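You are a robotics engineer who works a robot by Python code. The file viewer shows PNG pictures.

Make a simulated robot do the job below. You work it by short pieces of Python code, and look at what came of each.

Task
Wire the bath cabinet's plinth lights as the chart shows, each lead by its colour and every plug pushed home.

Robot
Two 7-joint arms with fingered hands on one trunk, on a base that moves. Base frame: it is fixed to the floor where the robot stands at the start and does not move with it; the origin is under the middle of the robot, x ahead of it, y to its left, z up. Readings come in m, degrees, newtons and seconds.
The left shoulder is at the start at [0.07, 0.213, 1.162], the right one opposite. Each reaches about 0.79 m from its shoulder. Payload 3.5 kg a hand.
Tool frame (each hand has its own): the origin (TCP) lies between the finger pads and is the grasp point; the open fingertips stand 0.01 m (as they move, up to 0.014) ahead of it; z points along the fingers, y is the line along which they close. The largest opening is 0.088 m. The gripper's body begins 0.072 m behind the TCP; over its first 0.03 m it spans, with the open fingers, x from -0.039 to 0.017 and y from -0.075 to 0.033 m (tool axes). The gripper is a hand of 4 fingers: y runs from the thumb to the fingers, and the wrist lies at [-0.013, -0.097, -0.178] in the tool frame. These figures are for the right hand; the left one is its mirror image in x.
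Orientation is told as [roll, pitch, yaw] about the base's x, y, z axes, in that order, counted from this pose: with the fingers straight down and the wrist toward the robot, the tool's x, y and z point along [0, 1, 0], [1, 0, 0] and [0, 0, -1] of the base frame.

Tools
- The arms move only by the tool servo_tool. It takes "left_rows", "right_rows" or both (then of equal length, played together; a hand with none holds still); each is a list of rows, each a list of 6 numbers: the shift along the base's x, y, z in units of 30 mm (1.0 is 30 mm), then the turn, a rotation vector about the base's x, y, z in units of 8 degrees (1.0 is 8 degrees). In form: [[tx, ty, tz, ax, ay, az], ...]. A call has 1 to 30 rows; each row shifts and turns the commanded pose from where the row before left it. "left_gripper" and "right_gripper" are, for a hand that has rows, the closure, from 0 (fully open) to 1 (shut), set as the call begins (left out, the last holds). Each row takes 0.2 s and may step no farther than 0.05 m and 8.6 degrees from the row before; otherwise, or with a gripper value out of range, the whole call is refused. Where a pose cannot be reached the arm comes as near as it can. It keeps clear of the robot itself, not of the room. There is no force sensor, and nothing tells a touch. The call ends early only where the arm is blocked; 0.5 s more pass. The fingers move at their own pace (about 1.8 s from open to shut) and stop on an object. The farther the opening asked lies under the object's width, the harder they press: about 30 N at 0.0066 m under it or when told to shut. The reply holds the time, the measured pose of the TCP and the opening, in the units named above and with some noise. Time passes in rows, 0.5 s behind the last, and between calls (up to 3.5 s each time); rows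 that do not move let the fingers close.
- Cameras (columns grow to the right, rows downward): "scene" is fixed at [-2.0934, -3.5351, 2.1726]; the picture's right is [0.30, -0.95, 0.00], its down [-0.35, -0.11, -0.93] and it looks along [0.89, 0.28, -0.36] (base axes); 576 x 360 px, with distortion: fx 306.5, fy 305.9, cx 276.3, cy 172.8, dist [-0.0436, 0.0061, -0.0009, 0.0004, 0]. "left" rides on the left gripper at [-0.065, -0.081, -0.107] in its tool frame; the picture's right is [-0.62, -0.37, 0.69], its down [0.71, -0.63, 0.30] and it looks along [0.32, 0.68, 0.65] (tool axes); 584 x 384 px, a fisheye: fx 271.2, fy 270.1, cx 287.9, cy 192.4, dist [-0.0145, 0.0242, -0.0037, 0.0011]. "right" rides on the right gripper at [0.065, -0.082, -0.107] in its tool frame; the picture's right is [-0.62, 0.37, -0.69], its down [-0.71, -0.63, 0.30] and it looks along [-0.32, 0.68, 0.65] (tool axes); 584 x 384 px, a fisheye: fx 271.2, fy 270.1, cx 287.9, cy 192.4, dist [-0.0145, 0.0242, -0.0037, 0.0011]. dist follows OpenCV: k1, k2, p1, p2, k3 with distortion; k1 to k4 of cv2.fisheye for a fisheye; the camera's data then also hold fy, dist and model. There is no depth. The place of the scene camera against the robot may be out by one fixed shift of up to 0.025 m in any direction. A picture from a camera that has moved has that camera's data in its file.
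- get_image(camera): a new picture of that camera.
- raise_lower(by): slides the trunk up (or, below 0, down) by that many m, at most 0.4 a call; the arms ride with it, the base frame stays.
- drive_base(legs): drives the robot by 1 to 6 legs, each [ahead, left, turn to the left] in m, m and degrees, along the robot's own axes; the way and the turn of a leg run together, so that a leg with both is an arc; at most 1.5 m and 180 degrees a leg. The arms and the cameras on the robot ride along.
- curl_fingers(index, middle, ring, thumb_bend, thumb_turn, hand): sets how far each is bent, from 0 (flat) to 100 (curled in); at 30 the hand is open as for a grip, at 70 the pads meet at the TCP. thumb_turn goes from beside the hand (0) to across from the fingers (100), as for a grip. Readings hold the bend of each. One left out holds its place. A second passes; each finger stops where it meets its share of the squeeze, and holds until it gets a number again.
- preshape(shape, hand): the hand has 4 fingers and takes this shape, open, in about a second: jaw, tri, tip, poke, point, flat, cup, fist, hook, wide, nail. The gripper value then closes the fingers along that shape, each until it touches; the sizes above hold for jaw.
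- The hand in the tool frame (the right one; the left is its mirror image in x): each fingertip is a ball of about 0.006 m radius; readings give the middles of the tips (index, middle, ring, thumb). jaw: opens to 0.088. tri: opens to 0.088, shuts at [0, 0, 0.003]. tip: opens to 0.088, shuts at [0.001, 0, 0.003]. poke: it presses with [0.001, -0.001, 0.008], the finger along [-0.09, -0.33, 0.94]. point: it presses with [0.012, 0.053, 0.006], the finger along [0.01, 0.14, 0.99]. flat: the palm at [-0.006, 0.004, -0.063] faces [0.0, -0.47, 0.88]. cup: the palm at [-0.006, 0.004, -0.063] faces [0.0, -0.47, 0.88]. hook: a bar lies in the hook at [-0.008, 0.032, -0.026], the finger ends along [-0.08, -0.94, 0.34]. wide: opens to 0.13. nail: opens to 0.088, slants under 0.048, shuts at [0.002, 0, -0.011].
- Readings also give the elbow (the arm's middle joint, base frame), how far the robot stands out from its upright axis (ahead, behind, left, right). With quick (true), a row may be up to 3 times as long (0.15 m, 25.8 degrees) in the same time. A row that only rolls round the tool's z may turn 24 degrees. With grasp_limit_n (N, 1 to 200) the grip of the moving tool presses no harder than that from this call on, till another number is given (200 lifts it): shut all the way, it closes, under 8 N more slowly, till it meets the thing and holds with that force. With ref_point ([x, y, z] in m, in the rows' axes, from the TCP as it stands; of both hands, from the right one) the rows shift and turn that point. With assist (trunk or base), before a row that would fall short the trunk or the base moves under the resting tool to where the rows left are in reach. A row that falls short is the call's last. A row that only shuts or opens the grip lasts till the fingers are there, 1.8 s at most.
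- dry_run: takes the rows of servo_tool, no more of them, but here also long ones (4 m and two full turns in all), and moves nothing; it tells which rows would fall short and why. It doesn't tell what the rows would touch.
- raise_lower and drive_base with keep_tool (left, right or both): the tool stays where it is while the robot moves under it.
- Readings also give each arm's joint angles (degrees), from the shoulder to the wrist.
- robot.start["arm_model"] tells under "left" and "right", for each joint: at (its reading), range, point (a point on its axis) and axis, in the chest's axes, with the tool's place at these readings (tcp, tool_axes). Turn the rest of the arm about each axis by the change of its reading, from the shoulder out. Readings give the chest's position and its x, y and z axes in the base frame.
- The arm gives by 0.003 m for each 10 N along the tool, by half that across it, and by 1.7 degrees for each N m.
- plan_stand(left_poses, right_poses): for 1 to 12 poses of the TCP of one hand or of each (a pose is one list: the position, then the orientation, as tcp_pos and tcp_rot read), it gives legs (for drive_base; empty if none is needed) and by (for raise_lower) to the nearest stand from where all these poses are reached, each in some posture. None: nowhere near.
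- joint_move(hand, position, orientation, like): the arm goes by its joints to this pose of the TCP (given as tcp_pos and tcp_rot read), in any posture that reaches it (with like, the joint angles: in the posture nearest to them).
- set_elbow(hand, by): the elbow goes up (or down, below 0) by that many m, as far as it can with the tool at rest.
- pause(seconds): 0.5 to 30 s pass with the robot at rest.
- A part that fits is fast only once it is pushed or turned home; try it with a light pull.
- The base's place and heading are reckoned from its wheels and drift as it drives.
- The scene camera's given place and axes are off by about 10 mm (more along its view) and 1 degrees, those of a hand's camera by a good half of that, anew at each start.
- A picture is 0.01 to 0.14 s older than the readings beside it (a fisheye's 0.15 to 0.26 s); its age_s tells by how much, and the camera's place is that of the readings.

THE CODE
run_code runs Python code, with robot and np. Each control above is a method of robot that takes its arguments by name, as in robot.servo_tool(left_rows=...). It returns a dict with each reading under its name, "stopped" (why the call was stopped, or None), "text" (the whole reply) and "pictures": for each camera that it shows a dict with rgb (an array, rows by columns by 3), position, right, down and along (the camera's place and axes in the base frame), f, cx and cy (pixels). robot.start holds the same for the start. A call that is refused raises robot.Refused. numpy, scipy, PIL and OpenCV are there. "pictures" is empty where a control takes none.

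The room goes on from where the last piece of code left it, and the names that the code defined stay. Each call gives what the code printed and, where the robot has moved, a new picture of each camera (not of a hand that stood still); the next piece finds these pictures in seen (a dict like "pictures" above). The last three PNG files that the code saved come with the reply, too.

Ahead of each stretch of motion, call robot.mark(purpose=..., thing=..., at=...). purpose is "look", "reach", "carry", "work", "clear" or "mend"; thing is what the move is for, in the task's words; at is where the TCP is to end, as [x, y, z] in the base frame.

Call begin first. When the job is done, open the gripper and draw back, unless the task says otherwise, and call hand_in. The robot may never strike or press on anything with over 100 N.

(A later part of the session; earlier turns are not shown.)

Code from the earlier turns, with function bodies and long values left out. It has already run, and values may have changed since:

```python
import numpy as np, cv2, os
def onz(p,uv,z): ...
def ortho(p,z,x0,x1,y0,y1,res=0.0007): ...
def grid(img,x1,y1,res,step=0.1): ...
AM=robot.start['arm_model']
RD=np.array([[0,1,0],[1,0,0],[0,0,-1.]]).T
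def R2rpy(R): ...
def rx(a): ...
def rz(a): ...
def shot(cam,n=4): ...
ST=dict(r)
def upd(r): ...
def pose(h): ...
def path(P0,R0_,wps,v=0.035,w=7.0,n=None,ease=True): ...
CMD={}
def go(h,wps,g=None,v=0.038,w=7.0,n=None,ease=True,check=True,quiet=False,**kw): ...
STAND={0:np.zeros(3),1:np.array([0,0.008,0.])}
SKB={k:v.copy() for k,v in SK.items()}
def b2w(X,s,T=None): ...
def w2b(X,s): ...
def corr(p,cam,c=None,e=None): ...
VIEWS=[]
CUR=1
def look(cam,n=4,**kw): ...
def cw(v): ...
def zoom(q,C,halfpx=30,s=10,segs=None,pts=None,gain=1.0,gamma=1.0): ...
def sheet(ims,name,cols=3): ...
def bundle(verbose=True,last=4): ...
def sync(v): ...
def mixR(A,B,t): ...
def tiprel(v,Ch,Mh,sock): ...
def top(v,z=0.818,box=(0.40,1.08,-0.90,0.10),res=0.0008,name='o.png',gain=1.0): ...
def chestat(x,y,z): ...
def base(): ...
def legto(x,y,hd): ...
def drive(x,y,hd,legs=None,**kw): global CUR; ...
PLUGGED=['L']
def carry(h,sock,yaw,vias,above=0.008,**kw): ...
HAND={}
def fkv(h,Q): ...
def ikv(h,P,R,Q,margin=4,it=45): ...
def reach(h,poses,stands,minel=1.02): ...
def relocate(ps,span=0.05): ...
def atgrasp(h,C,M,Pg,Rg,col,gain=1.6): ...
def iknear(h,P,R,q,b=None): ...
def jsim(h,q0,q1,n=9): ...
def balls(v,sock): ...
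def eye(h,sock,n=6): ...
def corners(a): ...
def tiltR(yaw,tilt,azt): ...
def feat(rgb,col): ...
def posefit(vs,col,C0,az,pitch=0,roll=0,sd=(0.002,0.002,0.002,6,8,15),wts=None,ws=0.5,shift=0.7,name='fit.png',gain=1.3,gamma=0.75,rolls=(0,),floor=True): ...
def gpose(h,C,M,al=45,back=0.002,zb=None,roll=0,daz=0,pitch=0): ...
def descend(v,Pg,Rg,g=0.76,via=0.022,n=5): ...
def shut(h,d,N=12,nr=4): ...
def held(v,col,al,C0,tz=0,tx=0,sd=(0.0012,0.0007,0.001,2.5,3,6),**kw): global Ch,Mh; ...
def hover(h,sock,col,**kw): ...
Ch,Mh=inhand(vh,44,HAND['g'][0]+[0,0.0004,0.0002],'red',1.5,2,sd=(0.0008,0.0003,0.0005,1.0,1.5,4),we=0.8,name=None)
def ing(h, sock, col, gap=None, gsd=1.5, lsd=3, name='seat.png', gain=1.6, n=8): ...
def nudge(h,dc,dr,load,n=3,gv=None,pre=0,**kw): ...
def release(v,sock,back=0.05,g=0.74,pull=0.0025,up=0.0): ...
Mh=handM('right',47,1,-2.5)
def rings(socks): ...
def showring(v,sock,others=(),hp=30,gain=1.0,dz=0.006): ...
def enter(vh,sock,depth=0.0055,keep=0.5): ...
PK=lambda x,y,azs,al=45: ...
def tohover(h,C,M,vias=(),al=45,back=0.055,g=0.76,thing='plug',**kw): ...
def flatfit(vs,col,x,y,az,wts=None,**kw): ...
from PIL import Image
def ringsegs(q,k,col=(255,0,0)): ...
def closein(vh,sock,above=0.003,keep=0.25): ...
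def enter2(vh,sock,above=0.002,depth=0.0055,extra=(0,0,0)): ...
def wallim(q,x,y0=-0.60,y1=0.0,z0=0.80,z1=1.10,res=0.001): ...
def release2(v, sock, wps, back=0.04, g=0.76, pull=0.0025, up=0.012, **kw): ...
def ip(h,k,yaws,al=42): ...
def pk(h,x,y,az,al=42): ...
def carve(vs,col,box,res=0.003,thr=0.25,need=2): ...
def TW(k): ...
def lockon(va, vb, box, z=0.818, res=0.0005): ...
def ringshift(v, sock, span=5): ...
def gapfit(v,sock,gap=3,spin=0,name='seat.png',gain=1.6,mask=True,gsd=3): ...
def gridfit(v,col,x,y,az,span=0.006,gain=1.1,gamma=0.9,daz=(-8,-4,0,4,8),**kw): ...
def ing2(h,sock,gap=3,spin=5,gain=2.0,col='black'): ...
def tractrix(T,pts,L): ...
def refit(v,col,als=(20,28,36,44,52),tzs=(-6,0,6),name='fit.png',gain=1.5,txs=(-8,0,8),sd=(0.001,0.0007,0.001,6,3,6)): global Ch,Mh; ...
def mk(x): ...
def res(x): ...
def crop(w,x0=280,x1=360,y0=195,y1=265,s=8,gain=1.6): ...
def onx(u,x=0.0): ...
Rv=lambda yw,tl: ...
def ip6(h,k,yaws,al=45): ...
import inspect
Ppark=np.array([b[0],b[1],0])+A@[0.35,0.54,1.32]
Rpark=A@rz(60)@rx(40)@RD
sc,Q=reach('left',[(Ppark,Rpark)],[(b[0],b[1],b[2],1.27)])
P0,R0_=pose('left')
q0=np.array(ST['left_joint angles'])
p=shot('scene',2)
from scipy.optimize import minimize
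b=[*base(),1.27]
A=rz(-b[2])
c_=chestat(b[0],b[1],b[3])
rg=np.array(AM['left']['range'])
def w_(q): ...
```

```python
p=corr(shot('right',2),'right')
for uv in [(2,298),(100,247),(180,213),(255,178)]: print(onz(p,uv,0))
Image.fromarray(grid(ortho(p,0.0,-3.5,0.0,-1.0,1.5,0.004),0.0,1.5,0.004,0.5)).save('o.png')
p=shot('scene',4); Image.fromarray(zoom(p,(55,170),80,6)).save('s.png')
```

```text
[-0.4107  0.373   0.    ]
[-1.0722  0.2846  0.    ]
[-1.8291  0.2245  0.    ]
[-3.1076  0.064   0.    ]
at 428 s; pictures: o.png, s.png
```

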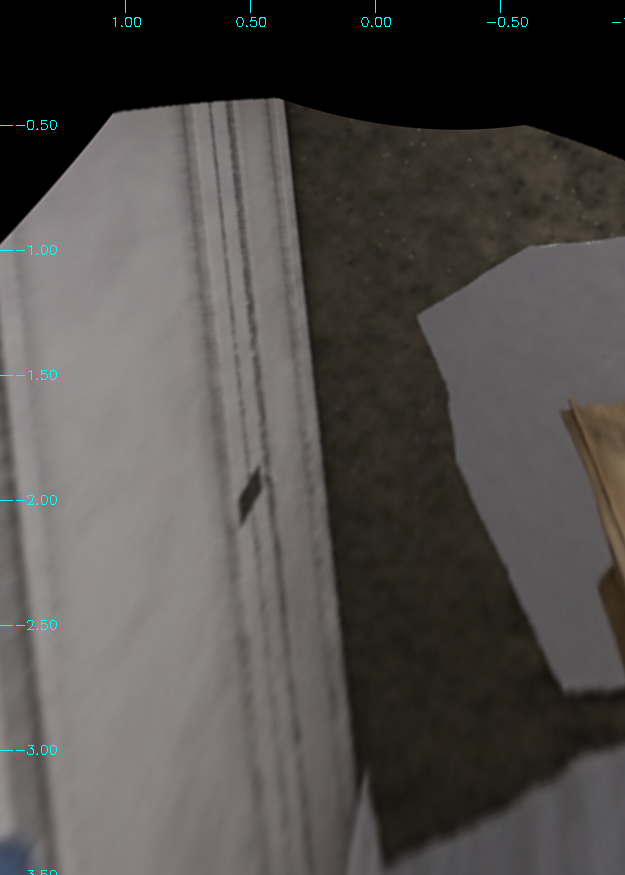

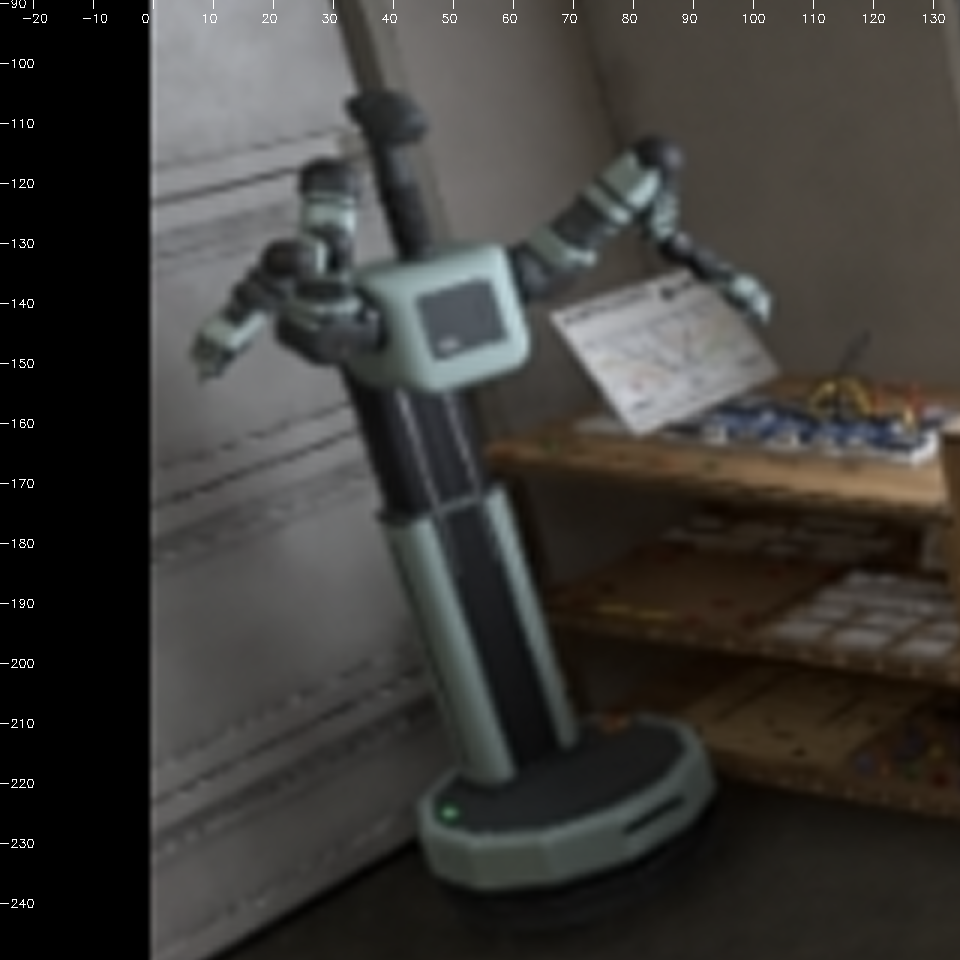

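```python
def wq(Q,h='left'):
    p_,r_,pts,_=fkv(h,np.atleast_2d(Q)); return p_@A+c_,A.T@r_,pts@A+c_
tt=np.linspace(0,1,15)[:,None]; qn=np.array([135,20,0,115,20,0,0.])
res_=[]
rng=np.random.default_rng(1)
for k in range(14):
    def cost(q):
        P,R,pts=wq(q0*(1-tt)+q*tt); rr=np.linalg.norm(P[:,:2]-b[:2],axis=1); rw=np.linalg.norm(pts[-1,5,:2]-b[:2])
        d=P[-1]-P[0]; s_=np.clip((P-P[0])@d/(d@d),0,1); off=np.linalg.norm(P-P[0]-s_[:,None]*d,axis=1)
        return ((q-qn)**2).sum()/3000+3e3*(np.maximum(0,1.06-P[:,2])**2).sum()+1e4*max(0,1.12-P[-1,2])**2+1e4*max(0,rr[-1]-0.50)**2+1e4*max(0,0.42-rr[-1])**2+1e4*max(0,rw-0.50)**2+3e3*(np.maximum(0,off-0.18)**2).sum()
    s=minimize(cost,np.clip(qn+rng.normal(0,45,7),rg[:,0]+10,rg[:,1]-10),bounds=[(a+10,c-10) for a,c in rg]); res_.append((s.fun,s.x))
res_.sort(key=lambda t:t[0])
for f_,x_ in res_[:6]: print(round(f_,2),np.round(x_))
jsim('left',q0,res_[0][1],9)
for zt,rmax in ((1.12,0.50),(1.2,0.52)):
    def cost(q):
        P,R,pts=w_(q); return ((q-q0)**2).sum()/1000+1e4*max(0,zt-P[2])**2+1e4*max(0,np.linalg.norm(P[:2]-b[:2])-rmax)**2
    s=minimize(cost,q0,bounds=[(a+6,c-6) for a,c in rg]); print(np.round(s.x)); jsim('left',q0,s.x,4)
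```

```text
2.17 [160.  67.  39. 122. -24.  -7.   5.]
2.17 [160.  67.  39. 122. -24.  -7.   5.]
2.17 [160.  67.  39. 122. -24.  -7.   5.]
2.17 [160.  67.  39. 122. -24.  -7.   5.]
2.17 [160.  67.  39. 122. -24.  -7.   5.]
2.17 [160.  67.  39. 122. -24.  -7.   5.]
  tcp [ 0.67  -0.259  1.085] rpy [ 23.  -4. -86.] wrist [ 0.6  -0.15  1.25] j5 [ 0.59 -0.11  1.3 ] elbow [ 0.53 -0.26  1.45]
  tcp [ 0.664 -0.261  1.078] rpy [  3. -18. -67.] wrist [ 0.61 -0.12  1.22] j5 [ 0.6  -0.07  1.26] elbow [ 0.57 -0.16  1.46]
  tcp [ 0.633 -0.298  1.059] rpy [-25. -23. -50.] wrist [ 0.6  -0.13  1.17] j5 [ 0.59 -0.06  1.2 ] elbow [ 0.59 -0.08  1.42]
  tcp [ 0.581 -0.369  1.063] rpy [-53. -19. -41.] wrist [ 0.59 -0.18  1.12] j5 [ 0.58 -0.1   1.14] elbow [ 0.62 -0.04  1.35]
  tcp [ 0.514 -0.45   1.108] rpy [-77. -14. -43.] wrist [ 0.56 -0.25  1.11] j5 [ 0.57 -0.18  1.11] elbow [ 0.63 -0.06  1.29]
  tcp [ 0.438 -0.511  1.196] rpy [-94. -14. -53.] wrist [ 0.53 -0.33  1.15] j5 [ 0.55 -0.27  1.13] elbow [ 0.64 -0.1   1.25]
  tcp [ 0.362 -0.532  1.306] rpy [-103.  -20.  -67.] wrist [ 0.49 -0.4   1.22] j5 [ 0.53 -0.34  1.2 ] elbow [ 0.64 -0.16  1.27]
  tcp [ 0.293 -0.511  1.414] rpy [-101.  -28.  -81.] wrist [ 0.45 -0.42  1.33] j5 [ 0.5  -0.38  1.3 ] elbow [ 0.63 -0.19  1.32]
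  tcp [ 0.239 -0.461  1.504] rpy [-90. -34. -93.] wrist [ 0.42 -0.4   1.44] j5 [ 0.48 -0.36  1.41] elbow [ 0.61 -0.18  1.39]
[-19. 141. 101. 138. -78. -10. -88.]
  tcp [ 0.67  -0.259  1.085] rpy [ 23.  -4. -86.] wrist [ 0.6  -0.15  1.25] j5 [ 0.59 -0.11  1.3 ] elbow [ 0.53 -0.26  1.45]
  tcp [ 0.618 -0.304  1.079] rpy [ 11. -12. -91.] wrist [ 0.6  -0.17  1.23] j5 [ 0.59 -0.12  1.28] elbow [ 0.54 -0.24  1.46]
  tcp [ 0.563 -0.345  1.092] rpy [  2. -21. -97.] wrist [ 0.59 -0.19  1.22] j5 [ 0.59 -0.13  1.26] elbow [ 0.55 -0.21  1.47]
  tcp [ 0.509 -0.377  1.12 ] rpy [  -6.  -30. -104.] wrist [ 0.58 -0.22  1.22] j5 [ 0.59 -0.15  1.25] elbow [ 0.55 -0.19  1.47]
[-60. 141.  45. 138. -61.  -5. -91.]
  tcp [ 0.67  -0.259  1.085] rpy [ 23.  -4. -86.] wrist [ 0.6  -0.15  1.25] j5 [ 0.59 -0.11  1.3 ] elbow [ 0.53 -0.26  1.45]
  tcp [ 0.678 -0.128  1.077] rpy [ 25.  17. -77.] wrist [ 0.61 -0.1   1.26] j5 [ 0.58 -0.08  1.33] elbow [ 0.54 -0.27  1.43]
  tcp [ 0.663 -0.004  1.118] rpy [ 32.  37. -63.] wrist [ 0.6  -0.06  1.3 ] j5 [ 0.57 -0.07  1.37] elbow [ 0.54 -0.28  1.42]
  tcp [0.622 0.091 1.2  ] rpy [ 50.  52. -37.] wrist [ 0.58 -0.03  1.35] j5 [ 0.55 -0.07  1.41] elbow [ 0.55 -0.29  1.4 ]
at 428 s; pictures: none, as the robot has not moved
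```

```python
for q in ([140,30,10,110,10,0,0],[150,40,30,110,20,-10,-20],[160,50,40,115,30,-20,-30],[166,53,50,113,64,-27,-48],[150,60,45,120,0,-10,-10],[140,60,50,120,-10,0,-10]):
    q=np.array(q,float); P,R,pts=wq(q0*(1-tt)+q*tt); d=P[-1]-P[0]; s_=np.clip((P-P[0])@d/(d@d),0,1); off=np.linalg.norm(P-P[0]-s_[:,None]*d,axis=1)
    print(q,'tcp',np.round(P[-1],3),np.round(R2rpy(R[-1])),'r %.2f'%np.linalg.norm(P[-1,:2]-b[:2]),'elbow',np.round(pts[-1,3],2),'minz %.3f off %.2f'%(P[:,2].min(),off.max()))
```

```text
[140.  30.  10. 110.  10.   0.   0.] tcp [ 0.368 -0.583  1.06 ] [-21.   9. -75.] r 0.58 elbow [ 0.49 -0.31  1.45] minz 0.874 off 0.25
[150.  40.  30. 110.  20. -10. -20.] tcp [ 0.297 -0.591  1.201] [-22.  -5. -98.] r 0.56 elbow [ 0.52 -0.26  1.46] minz 0.923 off 0.22
[160.  50.  40. 115.  30. -20. -30.] tcp [ 0.286 -0.535  1.281] [ -19.  -10. -111.] r 0.50 elbow [ 0.56 -0.21  1.45] minz 0.962 off 0.21
[166.  53.  50. 113.  64. -27. -48.] tcp [ 0.376 -0.488  1.299] [  -1.    0. -110.] r 0.50 elbow [ 0.57 -0.18  1.46] minz 0.945 off 0.26
[150.  60.  45. 120.   0. -10. -10.] tcp [ 0.211 -0.522  1.363] [ -59.  -23. -102.] r 0.47 elbow [ 0.59 -0.22  1.4 ] minz 1.008 off 0.17
[140.  60.  50. 120. -10.   0. -10.] tcp [ 0.201 -0.541  1.383] [-72. -27. -94.] r 0.49 elbow [ 0.59 -0.24  1.39] minz 1.012 off 0.18
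at 428 s; pictures: none, as the robot has not moved
```

```python
robot.mark(purpose='clear',thing='left hand tucked in for the turn',at=[0.376,-0.488,1.299])
try:
    r=upd(robot.joint_move(hand='left',position=[0.376,-0.488,1.299],orientation=[0,0,-110],like=[160,53,45,113,55,-27,-45])); print(r['text'])
except robot.Refused as e: print('refused',e)
```

```text
time: 434.7
left_tcp_pos: [0.3757, -0.4884, 1.2994]
left_tcp_rot: [-0.2, -0.2, -110.1]
left_width: 0.0199
left_shape: tip
left_bend: [60.0, 93.0, 95.0, 62.0, 100.0]
left_fingertips: [[0.0003, 0.0164, 0.0034], [0.0075, -0.0029, -0.0401], [0.0215, -0.0061, -0.0466], [-0.0005, -0.0164, 0.0033]]
left_joint angles: [163.2, 55.8, 56.4, 113.7, 69.5, -25.3, -49.5]
left_elbow: [0.5664, -0.1888, 1.4444]
right_tcp_pos: [-0.4016, -0.4178, 1.3251]
right_tcp_rot: [-39.6, 0.1, -148.6]
right_width: 0.0214
right_shape: tip
right_bend: [60.0, 93.0, 95.0, 60.0, 100.0]
right_fingertips: [[0.0006, 0.0164, 0.0029], [-0.0069, -0.003, -0.0396], [-0.0208, -0.0067, -0.0475], [0.0007, -0.0172, 0.0021]]
right_joint angles: [158.4, -6.4, -35.0, 98.8, 41.3, -38.4, -17.0]
right_elbow: [-0.0719, -0.2646, 1.5346]
trunk travel left (down, up): [-0.834, 0.006]
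robot x, y, heading: [0.1231, -0.0577, -89.1]
stands out: [0.476, 0.265, 0.519, 0.561]
chest position: [0.1227, -0.0601, 1.271]
chest axes: [[0.0177, -0.9998, -0.0021], [0.9998, 0.0177, -0.0002], [0.0003, -0.0021, 1.0]]
at 435 s; pictures: scene, left
```

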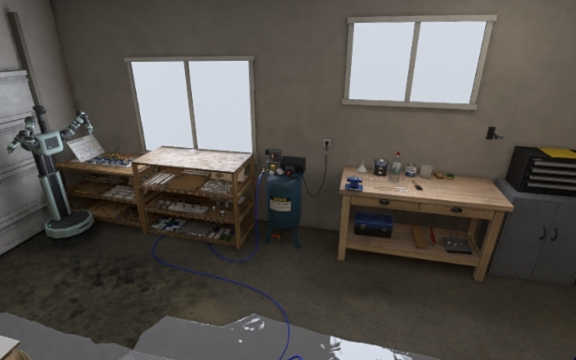

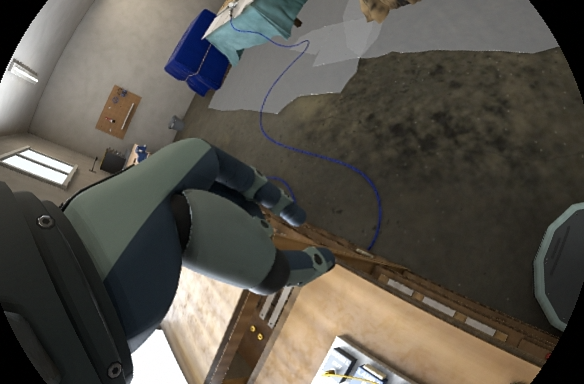

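```python
CMD.clear()
l1=legto(0.112,-0.30,-29.0); legs=[l1,[0.,0.,104.0]]; print(legs)
robot.mark(purpose='reach',thing='green lead',at=[0.73,-0.10,1.32])
r=drive(0,0,0,legs=legs); print(r['text'])
```

```text
[[0.21166295262559315, -0.14048449179662378, 60.099999999999994], [0.0, 0.0, 104.0]]
stopped None
left_tcp_pos [0.0101, 0.1975, 1.3]
left_tcp_rot [-0.3, -0.2, 51.4]
right_tcp_pos [0.7267, -0.1134, 1.3257]
right_tcp_rot [-39.7, -0.2, 13.1]
robot x, y, heading [0.117, -0.2912, 72.7]
chest position [0.115, -0.2881, 1.2713]
time: 442.1
left_tcp_pos: [0.0101, 0.1975, 1.3]
left_tcp_rot: [-0.3, -0.2, 51.4]
left_width: 0.0199
left_shape: tip
left_bend: [60.0, 93.0, 95.0, 62.0, 100.0]
left_fingertips: [[0.0003, 0.0164, 0.0034], [0.0075, -0.0029, -0.0401], [0.0215, -0.0061, -0.0466], [-0.0005, -0.0164, 0.0033]]
left_joint angles: [163.2, 55.8, 56.4, 113.8, 69.5, -25.3, -49.6]
left_elbow: [-0.2656, -0.024, 1.445]
right_tcp_pos: [0.7267, -0.1134, 1.3257]
right_tcp_rot: [-39.7, -0.2, 13.1]
right_width: 0.0214
right_shape: tip
right_bend: [60.0, 93.0, 95.0, 60.0, 100.0]
right_fingertips: [[0.0006, 0.0164, 0.0029], [-0.0069, -0.003, -0.0396], [-0.0208, -0.0067, -0.0475], [0.0007, -0.0172, 0.0021]]
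right_joint angles: [158.4, -6.4, -35.0, 98.7, 41.3, -38.4, -17.0]
right_elbow: [0.3655, -0.1599, 1.5355]
trunk travel left (down, up): [-0.834, 0.006]
robot x, y, heading: [0.117, -0.2912, 72.7]
stands out: [0.476, 0.265, 0.52, 0.56]
chest position: [0.115, -0.2881, 1.2713]
chest axes: [[0.2992, 0.9542, -0.0023], [-0.9542, 0.2992, -0.0009], [-0.0002, 0.0025, 1.0]]
at 442 s; pictures: scene, right, left
```

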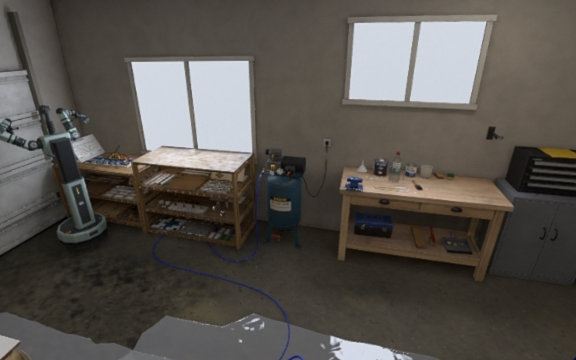

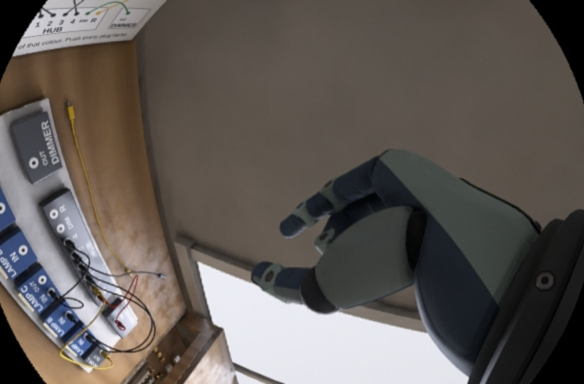

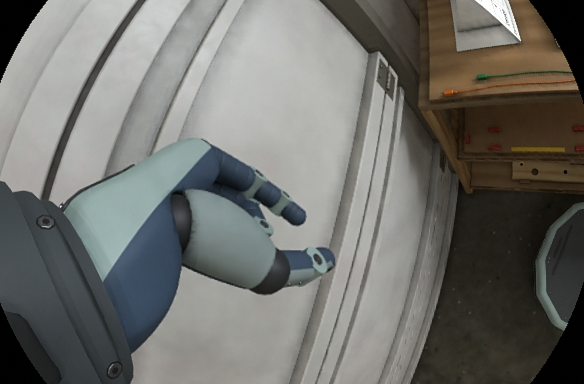

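```python
STAND[CUR]=np.array([-0.003,-0.016,np.radians(-2.6)])
pr=shot('right',8); relocate([(pr,'right')],span=0.025)
vr=look('right',8,skip=PLUGGED); print(vr['obs'].keys()); bundle(last=1)
vl=look('left',8,skip=list(SKB))
q=cw(vr); sheet([zoom(q,(60,230),100,4,segs=rings([k for k in SKB if k not in PLUGGED])),zoom(cw(vl),(490,90),90,4)],'t.png')
top(vr,box=(0.55,1.10,-0.75,0.10),res=0.0008,name='o.png',gain=1.2); top(vl,box=(0.38,0.75,-0.05,0.42),res=0.0006,name='o2.png',gain=1.5)
```

```text
relocated: score 1.57 [ -2.  -21.   -2.9]
right 5 ['D', 'COUT', 'DIMMER', 'R', 'DIM']
dict_keys(['D', 'COUT', 'DIMMER', 'R', 'DIM'])
('left', [-4.1, 3.8, 0.6], [-0.22, -0.25, 0.21]) ('right', [1.1, -0.1, 3.4], [0.65, -0.56, -0.21]) sd [[0.2, 0.2, 0.3], [0.2, 0.2, 0.2]]
stand 12 [ -1.49 -20.97  -2.75] z 0.8581
  right 12 5 rms 0.09 max 0.2 [ 0.   0.  -0.4] [0.02 0.01 0.  ]
left 0 []
at 442 s; pictures: t.png, o.png, o2.png
```

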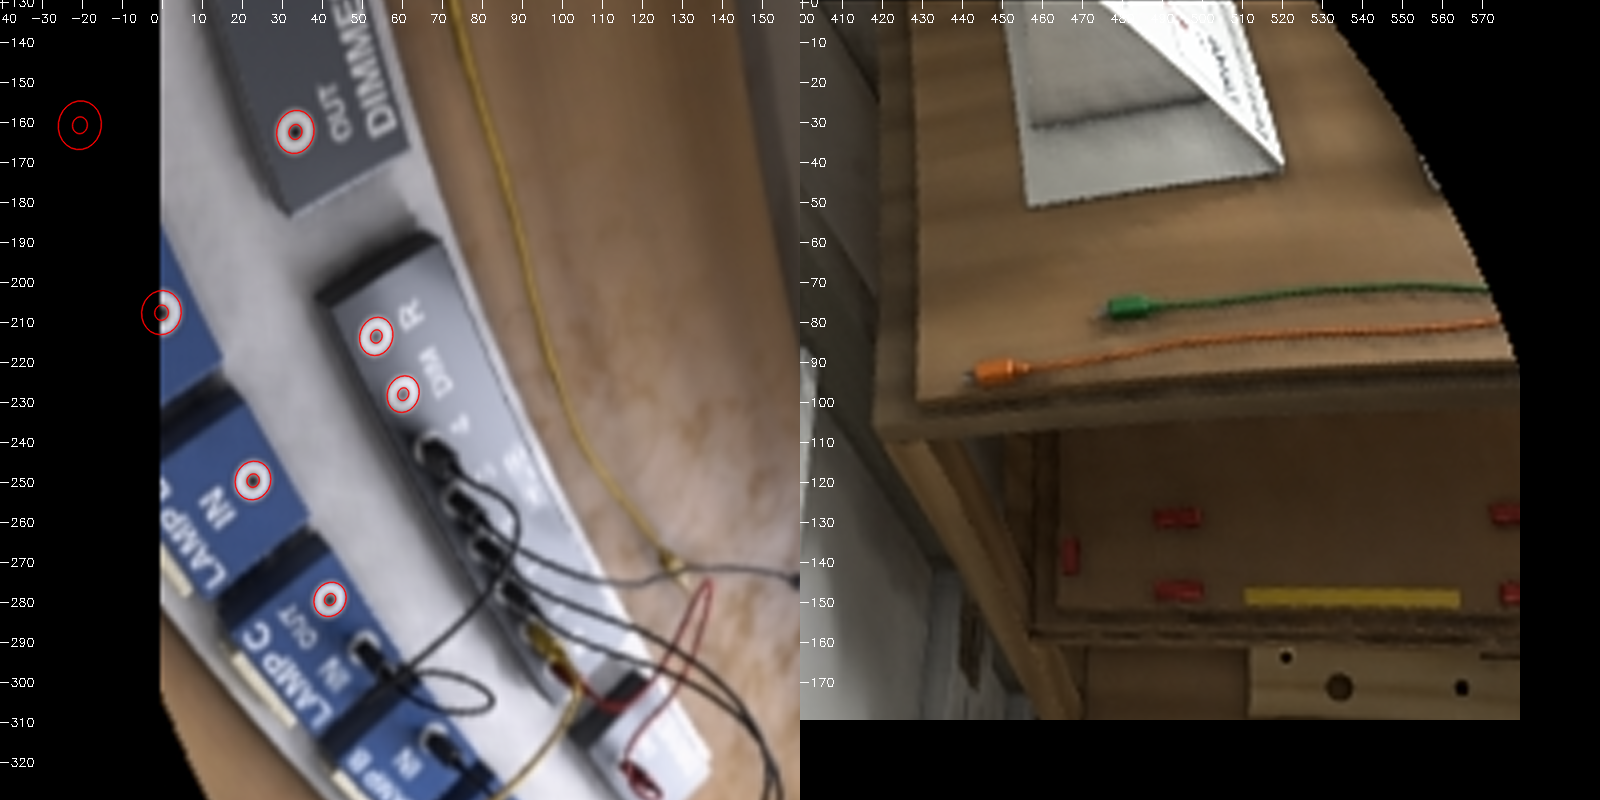

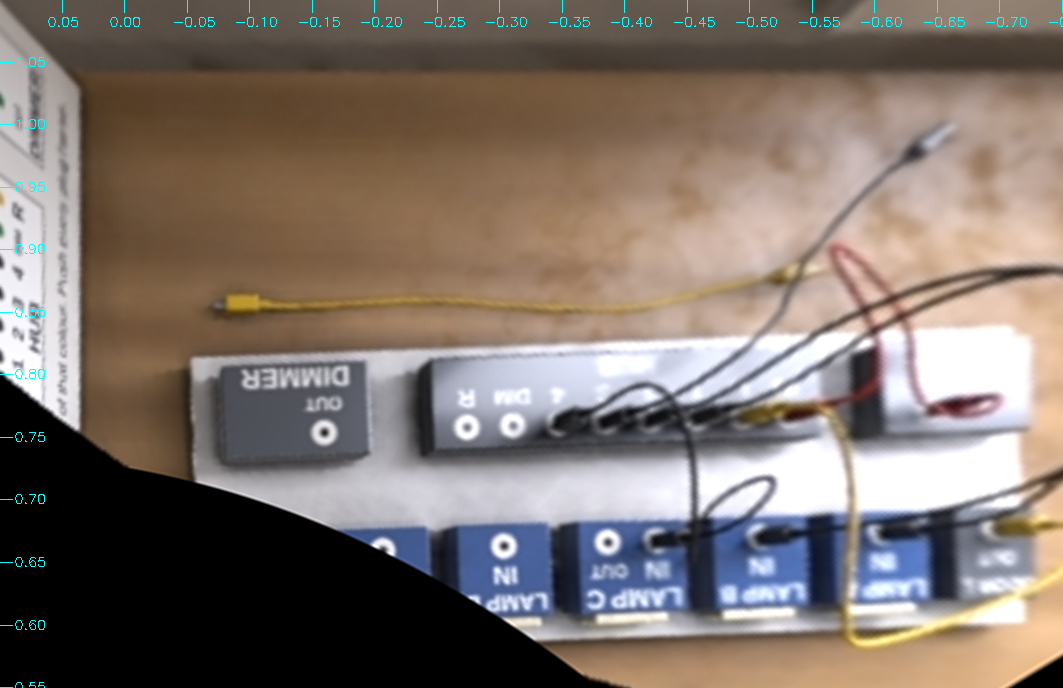

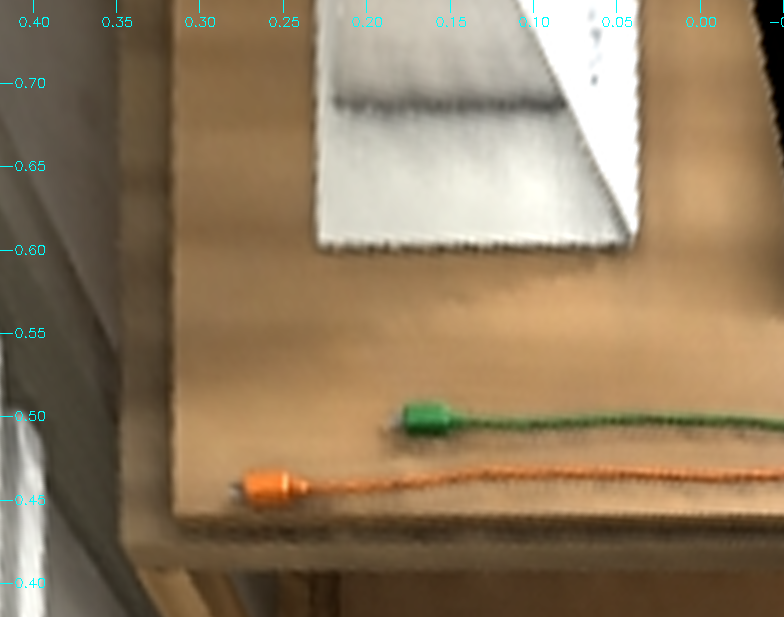

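```python
print(b2w(w2b(np.array([0.495,0.162,0.818]),6),CUR))
C=np.array([0.498,0.160,0.8181]); M=rz(90)
print({k:np.round(b2w(SKB[k],CUR),3).tolist() for k in SKB if k not in PLUGGED})
r=tohover('right',C,M,[((0.58,-0.02,1.13),0.5),((0.505,0.075,0.95),0.92)],al=44,thing='green lead, plug for hub DIM',v=0.04,w=7.5)
```

```text
[0.5006 0.1558 0.818 ]
{'DOORR': [0.654, -0.107, 0.858], 'E': [0.658, -0.192, 0.858], 'D': [0.661, -0.282, 0.858], 'COUT': [0.664, -0.359, 0.858], 'DIMMER': [0.745, -0.149, 0.858], 'R': [0.749, -0.255, 0.858], 'DIM': [0.75, -0.289, 0.858]}
right 16 rows; stopped None pos [0.4956 0.1165 0.8645] err mm [-3.  -0.9  0. ] rot err [-0.2 -0.1 -0. ] w 0.0214 q [91.8, -10.9, 6.7, 102.6, 57.1, 44.7, 126.0] chest z 1.2713
elbow [0.3704, 0.003, 1.2519]
at 446 s; pictures: scene, right
```

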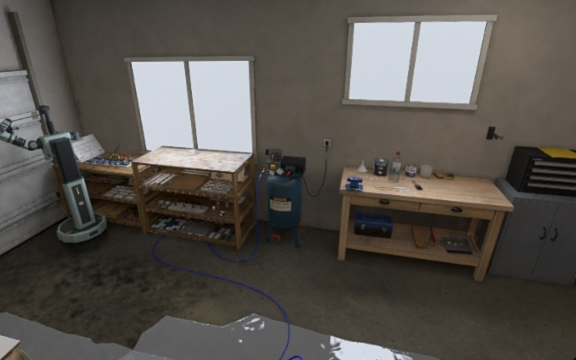

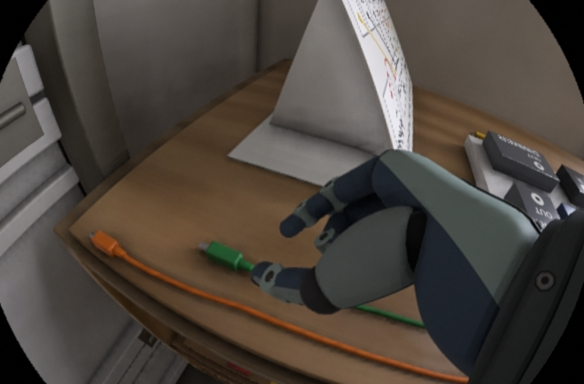

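```python
v=look('right',6,skip=list(SKB)); vG=v
print(onz(cw(v),(222,252),0.818),onz(cw(v),(104,243),0.818))
X=onz(cw(v),(104,243),0.818); CO,MO=gridfit(v,'orange',X[0],X[1],90,span=0.006,gain=1.6,name='fo.png')
X=onz(cw(v),(222,252),0.818); C,M=gridfit(v,'green',X[0],X[1],90,span=0.006,gain=1.8)
```

```text
right 0 []
[0.5032 0.1644 0.818 ] [0.4608 0.2578 0.818 ]
orange centre [0.4607 0.255  0.8183] az 95.1 pitch -0.8 roll 4.5 shifts [] costs [(-241.0, 4)]
green centre [0.5012 0.1612 0.8179] az 89.3 pitch 0.5 roll -2.2 shifts [] costs [(-301.4, -2)]
at 446 s; pictures: fo.png, fit.png
```

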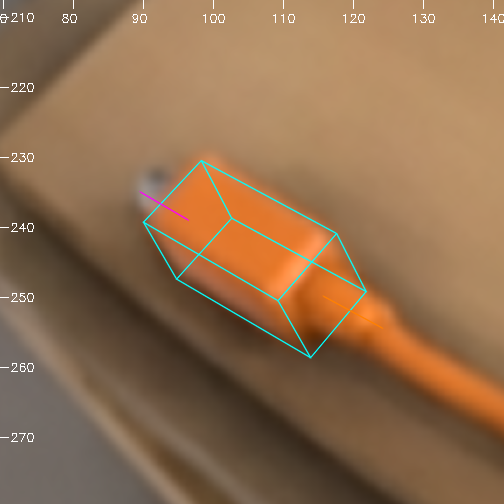

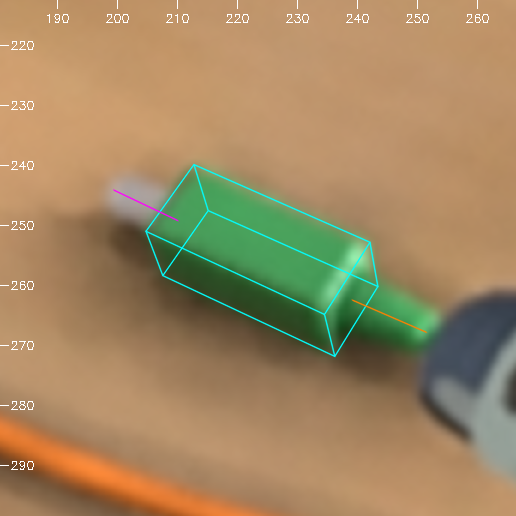

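```python
Pg,Rg=gpose('right',C,M,44,0.0025,zb=0.8182); r=descend(v,Pg,Rg)
```

```text
right 5 rows; stopped None pos [0.5045 0.1563 0.8205] err mm [2.8 0.  0.5] rot err [ 0.5 -0.1  0.3] w 0.0218 q [84.3, -10.2, 4.0, 85.3, 48.3, 39.9, 115.1] chest z 1.2714
at 447 s; pictures: scene, right
```

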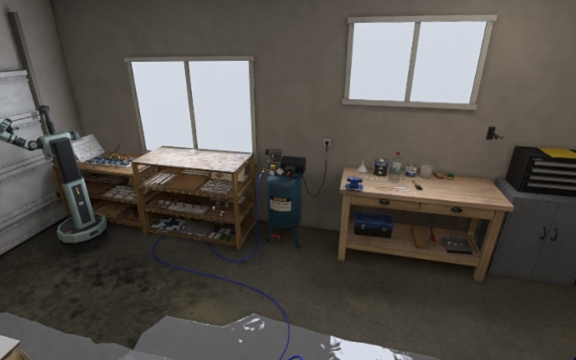

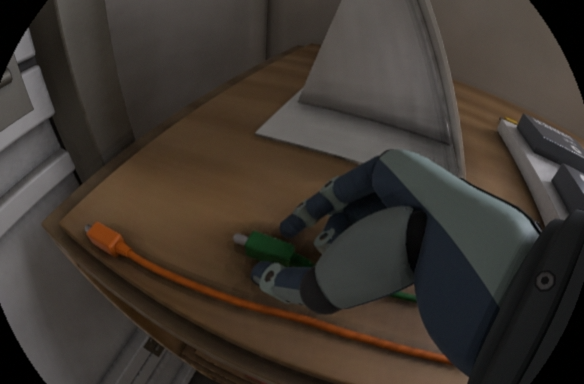

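```python
dfix=atgrasp('right',C,M,Pg,Rg,'green')
```

```text
right 0 []
hand is off by (readings) mm [ 3.  -0.2  1.4] | plug seen along/across/az [1.2 2.1 1.8] -> fix [-2.1  1.3 -1.4]
at 447 s; pictures: t.png
```

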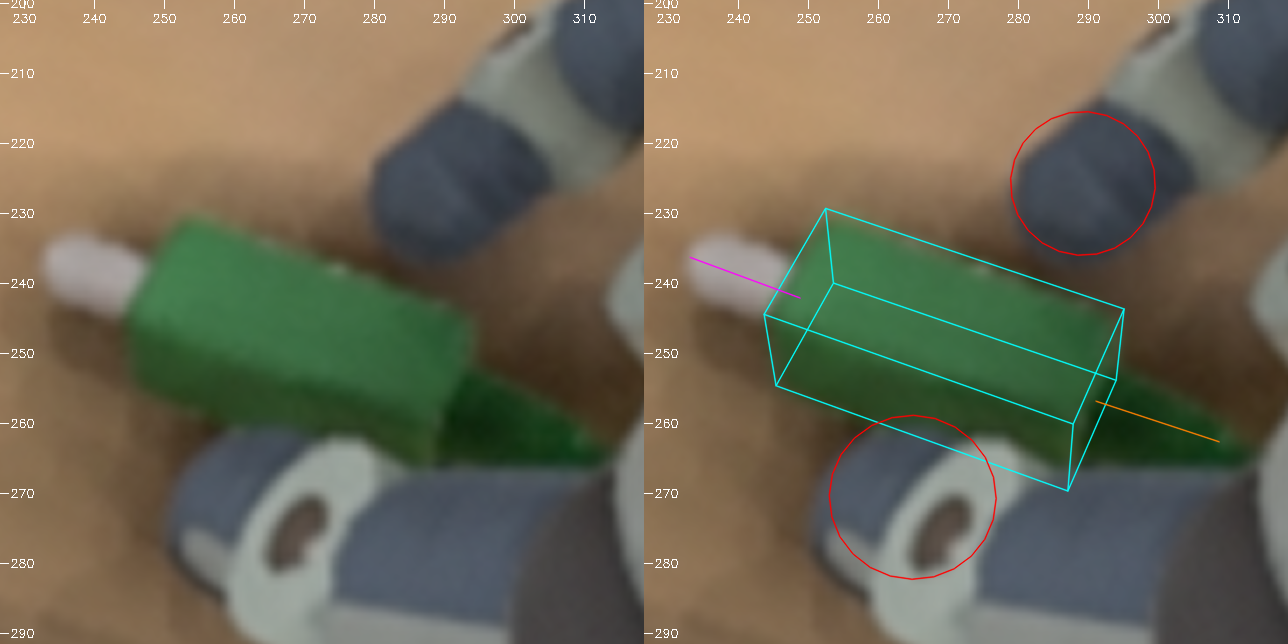

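```python
r=shut('right',dfix*[1,1,0.6],N=14)
```

```text
right 4 rows; stopped None pos [0.5026 0.157  0.8211] err [ 3.  -0.5  1.9] w 0.008 q [84.3, -10.4, 4.3, 84.9, 48.5, 39.5, 115.0] chest z 1.2712
at 448 s; pictures: scene, right
```

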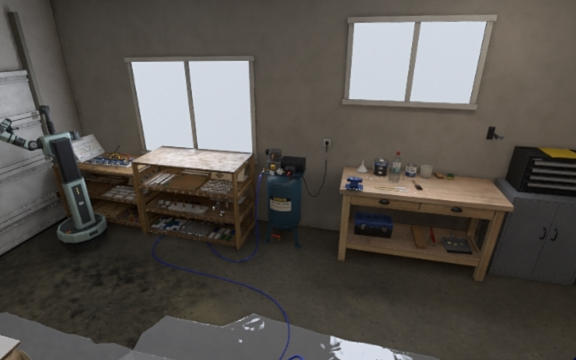

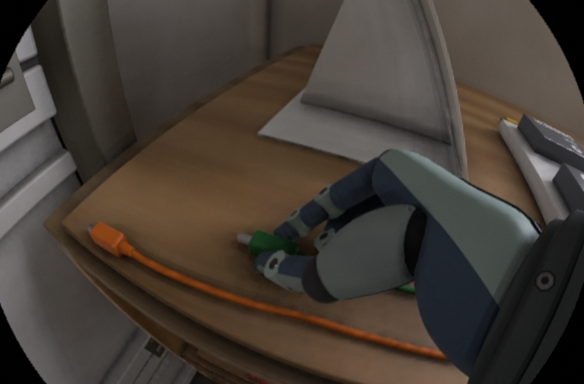

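```python
v=look('right',6,skip=list(SKB)); held(v,'green',44,Rg.T@(C-Pg),0,0,gain=1.8); print(ST['right_fingertips'])
```

```text
right 0 []
in hand: d(mm) [-0.5 -0.3  1.4] alpha,tz,tx [44.5 -0.4 -4. ] tip [ 0.0168 -0.0011  0.0213]
pinch on the plug: along -2.0, side 1.0, up 1.6 mm
[[0.0033, 0.0089, 0.003], [-0.0072, -0.0031, -0.0426], [-0.0209, -0.0064, -0.0479], [0.0017, -0.0098, 0.0016]]
at 449 s; pictures: fit.png
```

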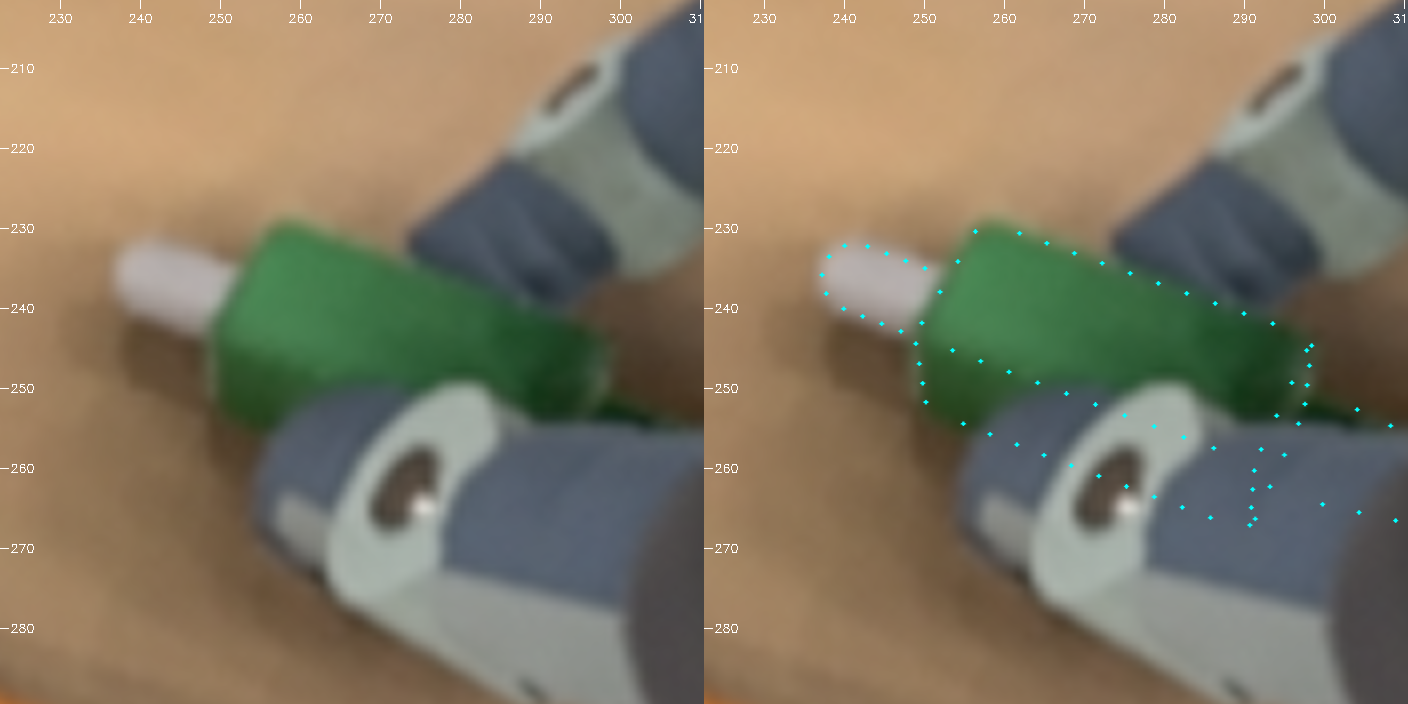

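```python
sync(v); r=carry('right','DIM',10,[((0.525,0.115,0.90),0.08),((0.62,-0.05,1.03),0.5),((0.72,-0.22,1.01),0.9),((0.748,-0.275,0.95),1.0)],above=0.009,v=0.03,w=6.5); print(ST['right_elbow'])
```

```text
right 24 rows; stopped None pos [ 0.7498 -0.2859  0.8947] err mm [-0.7 -0.8  0.7] rot err [-0.1 -0.2 -0.3] w 0.0072 q [94.8, 22.3, -25.9, 106.2, 33.5, 16.4, 32.6] chest z 1.2715
[0.5369, -0.0664, 1.2674]
at 454 s; pictures: scene, right
```

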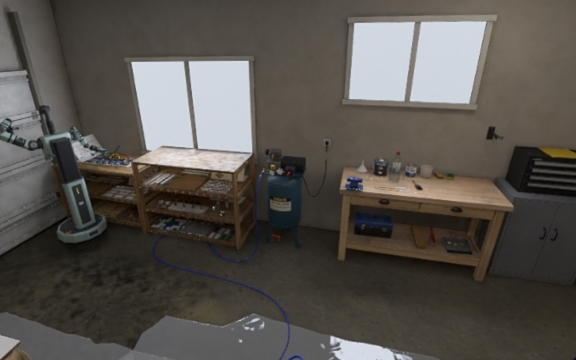

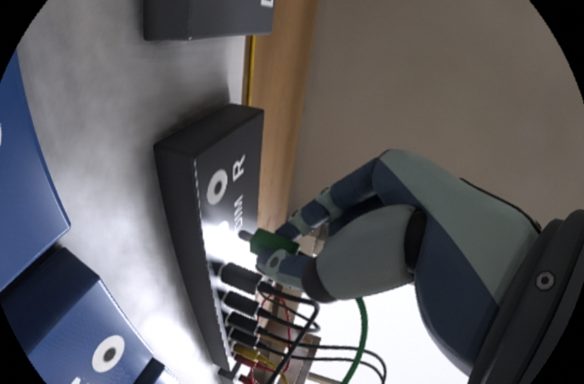

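```python
vh=look('right',8,skip=PLUGGED+['DIM']); bundle(last=1); Cg,ag=HAND['g']
held(vh,'green',ag[0],Cg,ag[1],ag[2],sd=(0.0008,0.0005,0.0006,3,2,5),we=0.8,gain=1.6); tiprel(vh,Ch,Mh,'DIM'); balls(vh,'DIM'); showring(vh,'DIM',['R'],hp=50,dz=0.0)
```

```text
right 2 ['D', 'R']
('left', [-4.1, 3.8, 0.6], [-0.22, -0.26, 0.21]) ('right', [1.1, -0.1, 3.4], [0.65, -0.57, -0.22]) sd [[0.2, 0.2, 0.3], [0.2, 0.2, 0.2]]
stand 12 [ -3.56 -22.38  -2.84] z 0.8581
  right 12 2 rms 0.02 max 0.03 [0.7 0.7 0.6] [-0.01  0.01  0.05]
in hand: d(mm) [-0.1  0.4 -0.2] alpha,tz,tx [41.7 -0.2 -9. ] tip [ 0.0176 -0.0006  0.0203]
pinch on the plug: along -1.8, side 0.8, up 1.4 mm
tip - socket (mm) [4.4 2.7 9.2] axis [-0.001  0.044 -0.999]
uhz: index [14.3  1.7 33.2] thumb [-4.3  3.  33.7] mid [ 5.   2.3 33.4] | tool [0.4 9.1 3.7] [ 0.8 -9.5  2.4] | hand-cmd xyz [ 2.2 -0.1  0.1]
at 454 s; pictures: fit.png, t.png
```

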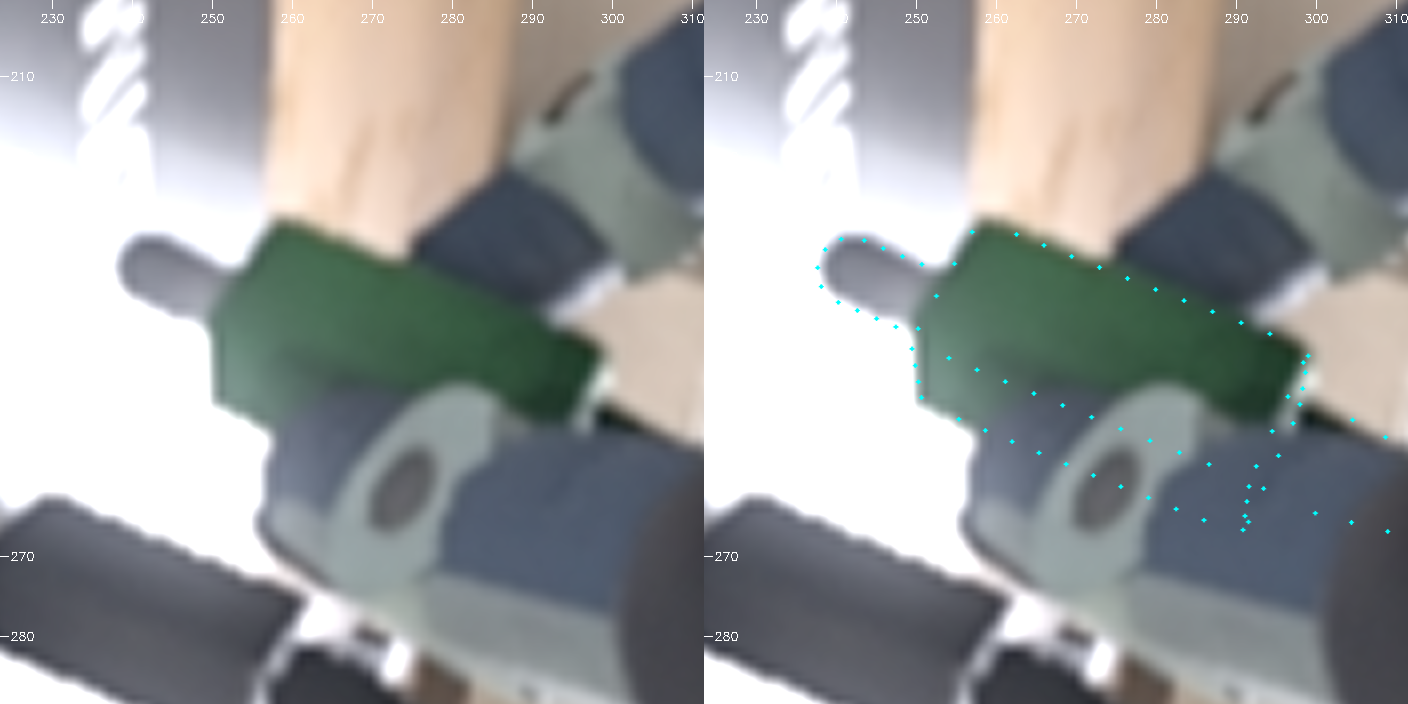

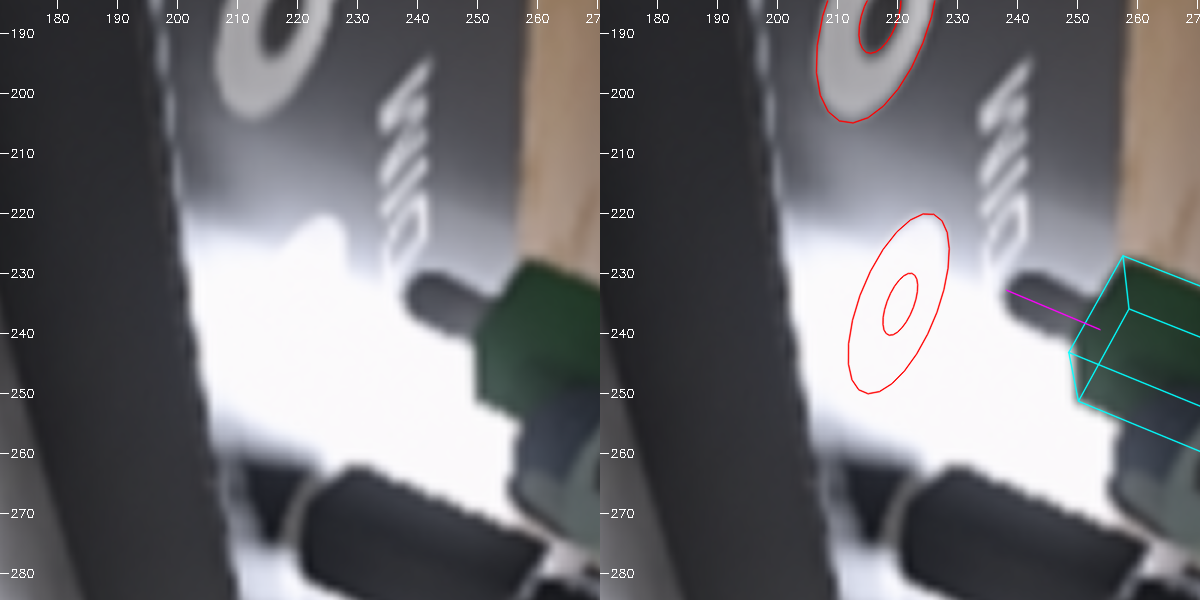

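```python
r=closein(vh,'DIM',above=0.003,keep=0.0)
```

```text
right 3 rows; stopped None pos [ 0.7462 -0.2869  0.8856] err mm [-2.  -0.2 -2.1] rot err [ 0.3  0.1 -0.2] w 0.0072 q [92.1, 21.1, -24.2, 104.6, 35.4, 14.1, 33.4] chest z 1.2715
at 455 s; pictures: scene, right
```

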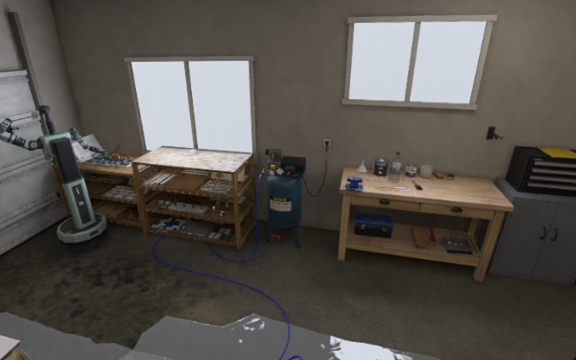

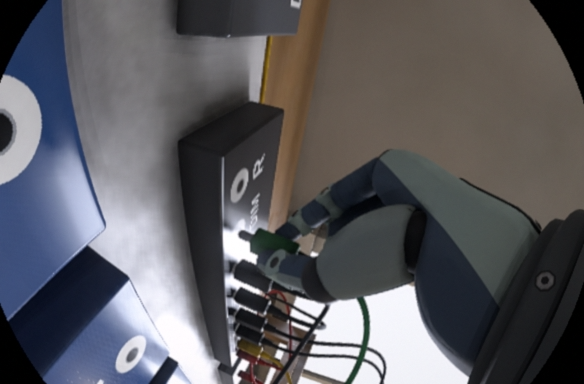

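```python
vh=look('right',8,skip=PLUGGED+['DIM']); bundle(last=1); HAND['g']=(Ch.copy(),HAND['ang'].copy()); Cg,ag=HAND['g']
held(vh,'green',ag[0],Cg,ag[1],ag[2],sd=(0.0008,0.0005,0.0006,3,2,5),we=0.8,gain=1.6); tiprel(vh,Ch,Mh,'DIM'); balls(vh,'DIM'); showring(vh,'DIM',['R'],hp=50,dz=0.0)
```

```text
right 1 ['R']
('left', [-4.1, 3.8, 0.6], [-0.22, -0.26, 0.21]) ('right', [1.1, -0.1, 3.4], [0.65, -0.57, -0.22]) sd [[0.2, 0.2, 0.3], [0.2, 0.2, 0.2]]
stand 12 [ -4.26 -23.25  -2.85] z 0.8581
  right 12 1 rms 0.01 max 0.02 [ 0.8  1.7 -0.2] [ 0.02 -0.    0.04]
in hand: d(mm) [ 0.   0.2 -0.2] alpha,tz,tx [ 40.8  -1.  -14. ] tip [ 0.018  -0.0008  0.0199]
pinch on the plug: along -1.8, side 0.7, up 1.3 mm
tip - socket (mm) [-1.4  1.9  0.9] axis [-0.019  0.015 -1.   ]
uhz: index [ 8.8  2.4 24.8] thumb [-9.8  3.6 25.3] mid [-0.5  3.  25.1] | tool [0.4 9.1 3.7] [ 0.8 -9.5  2.4] | hand-cmd xyz [-1.8  0.4 -2.1]
at 455 s; pictures: fit.png, t.png
```

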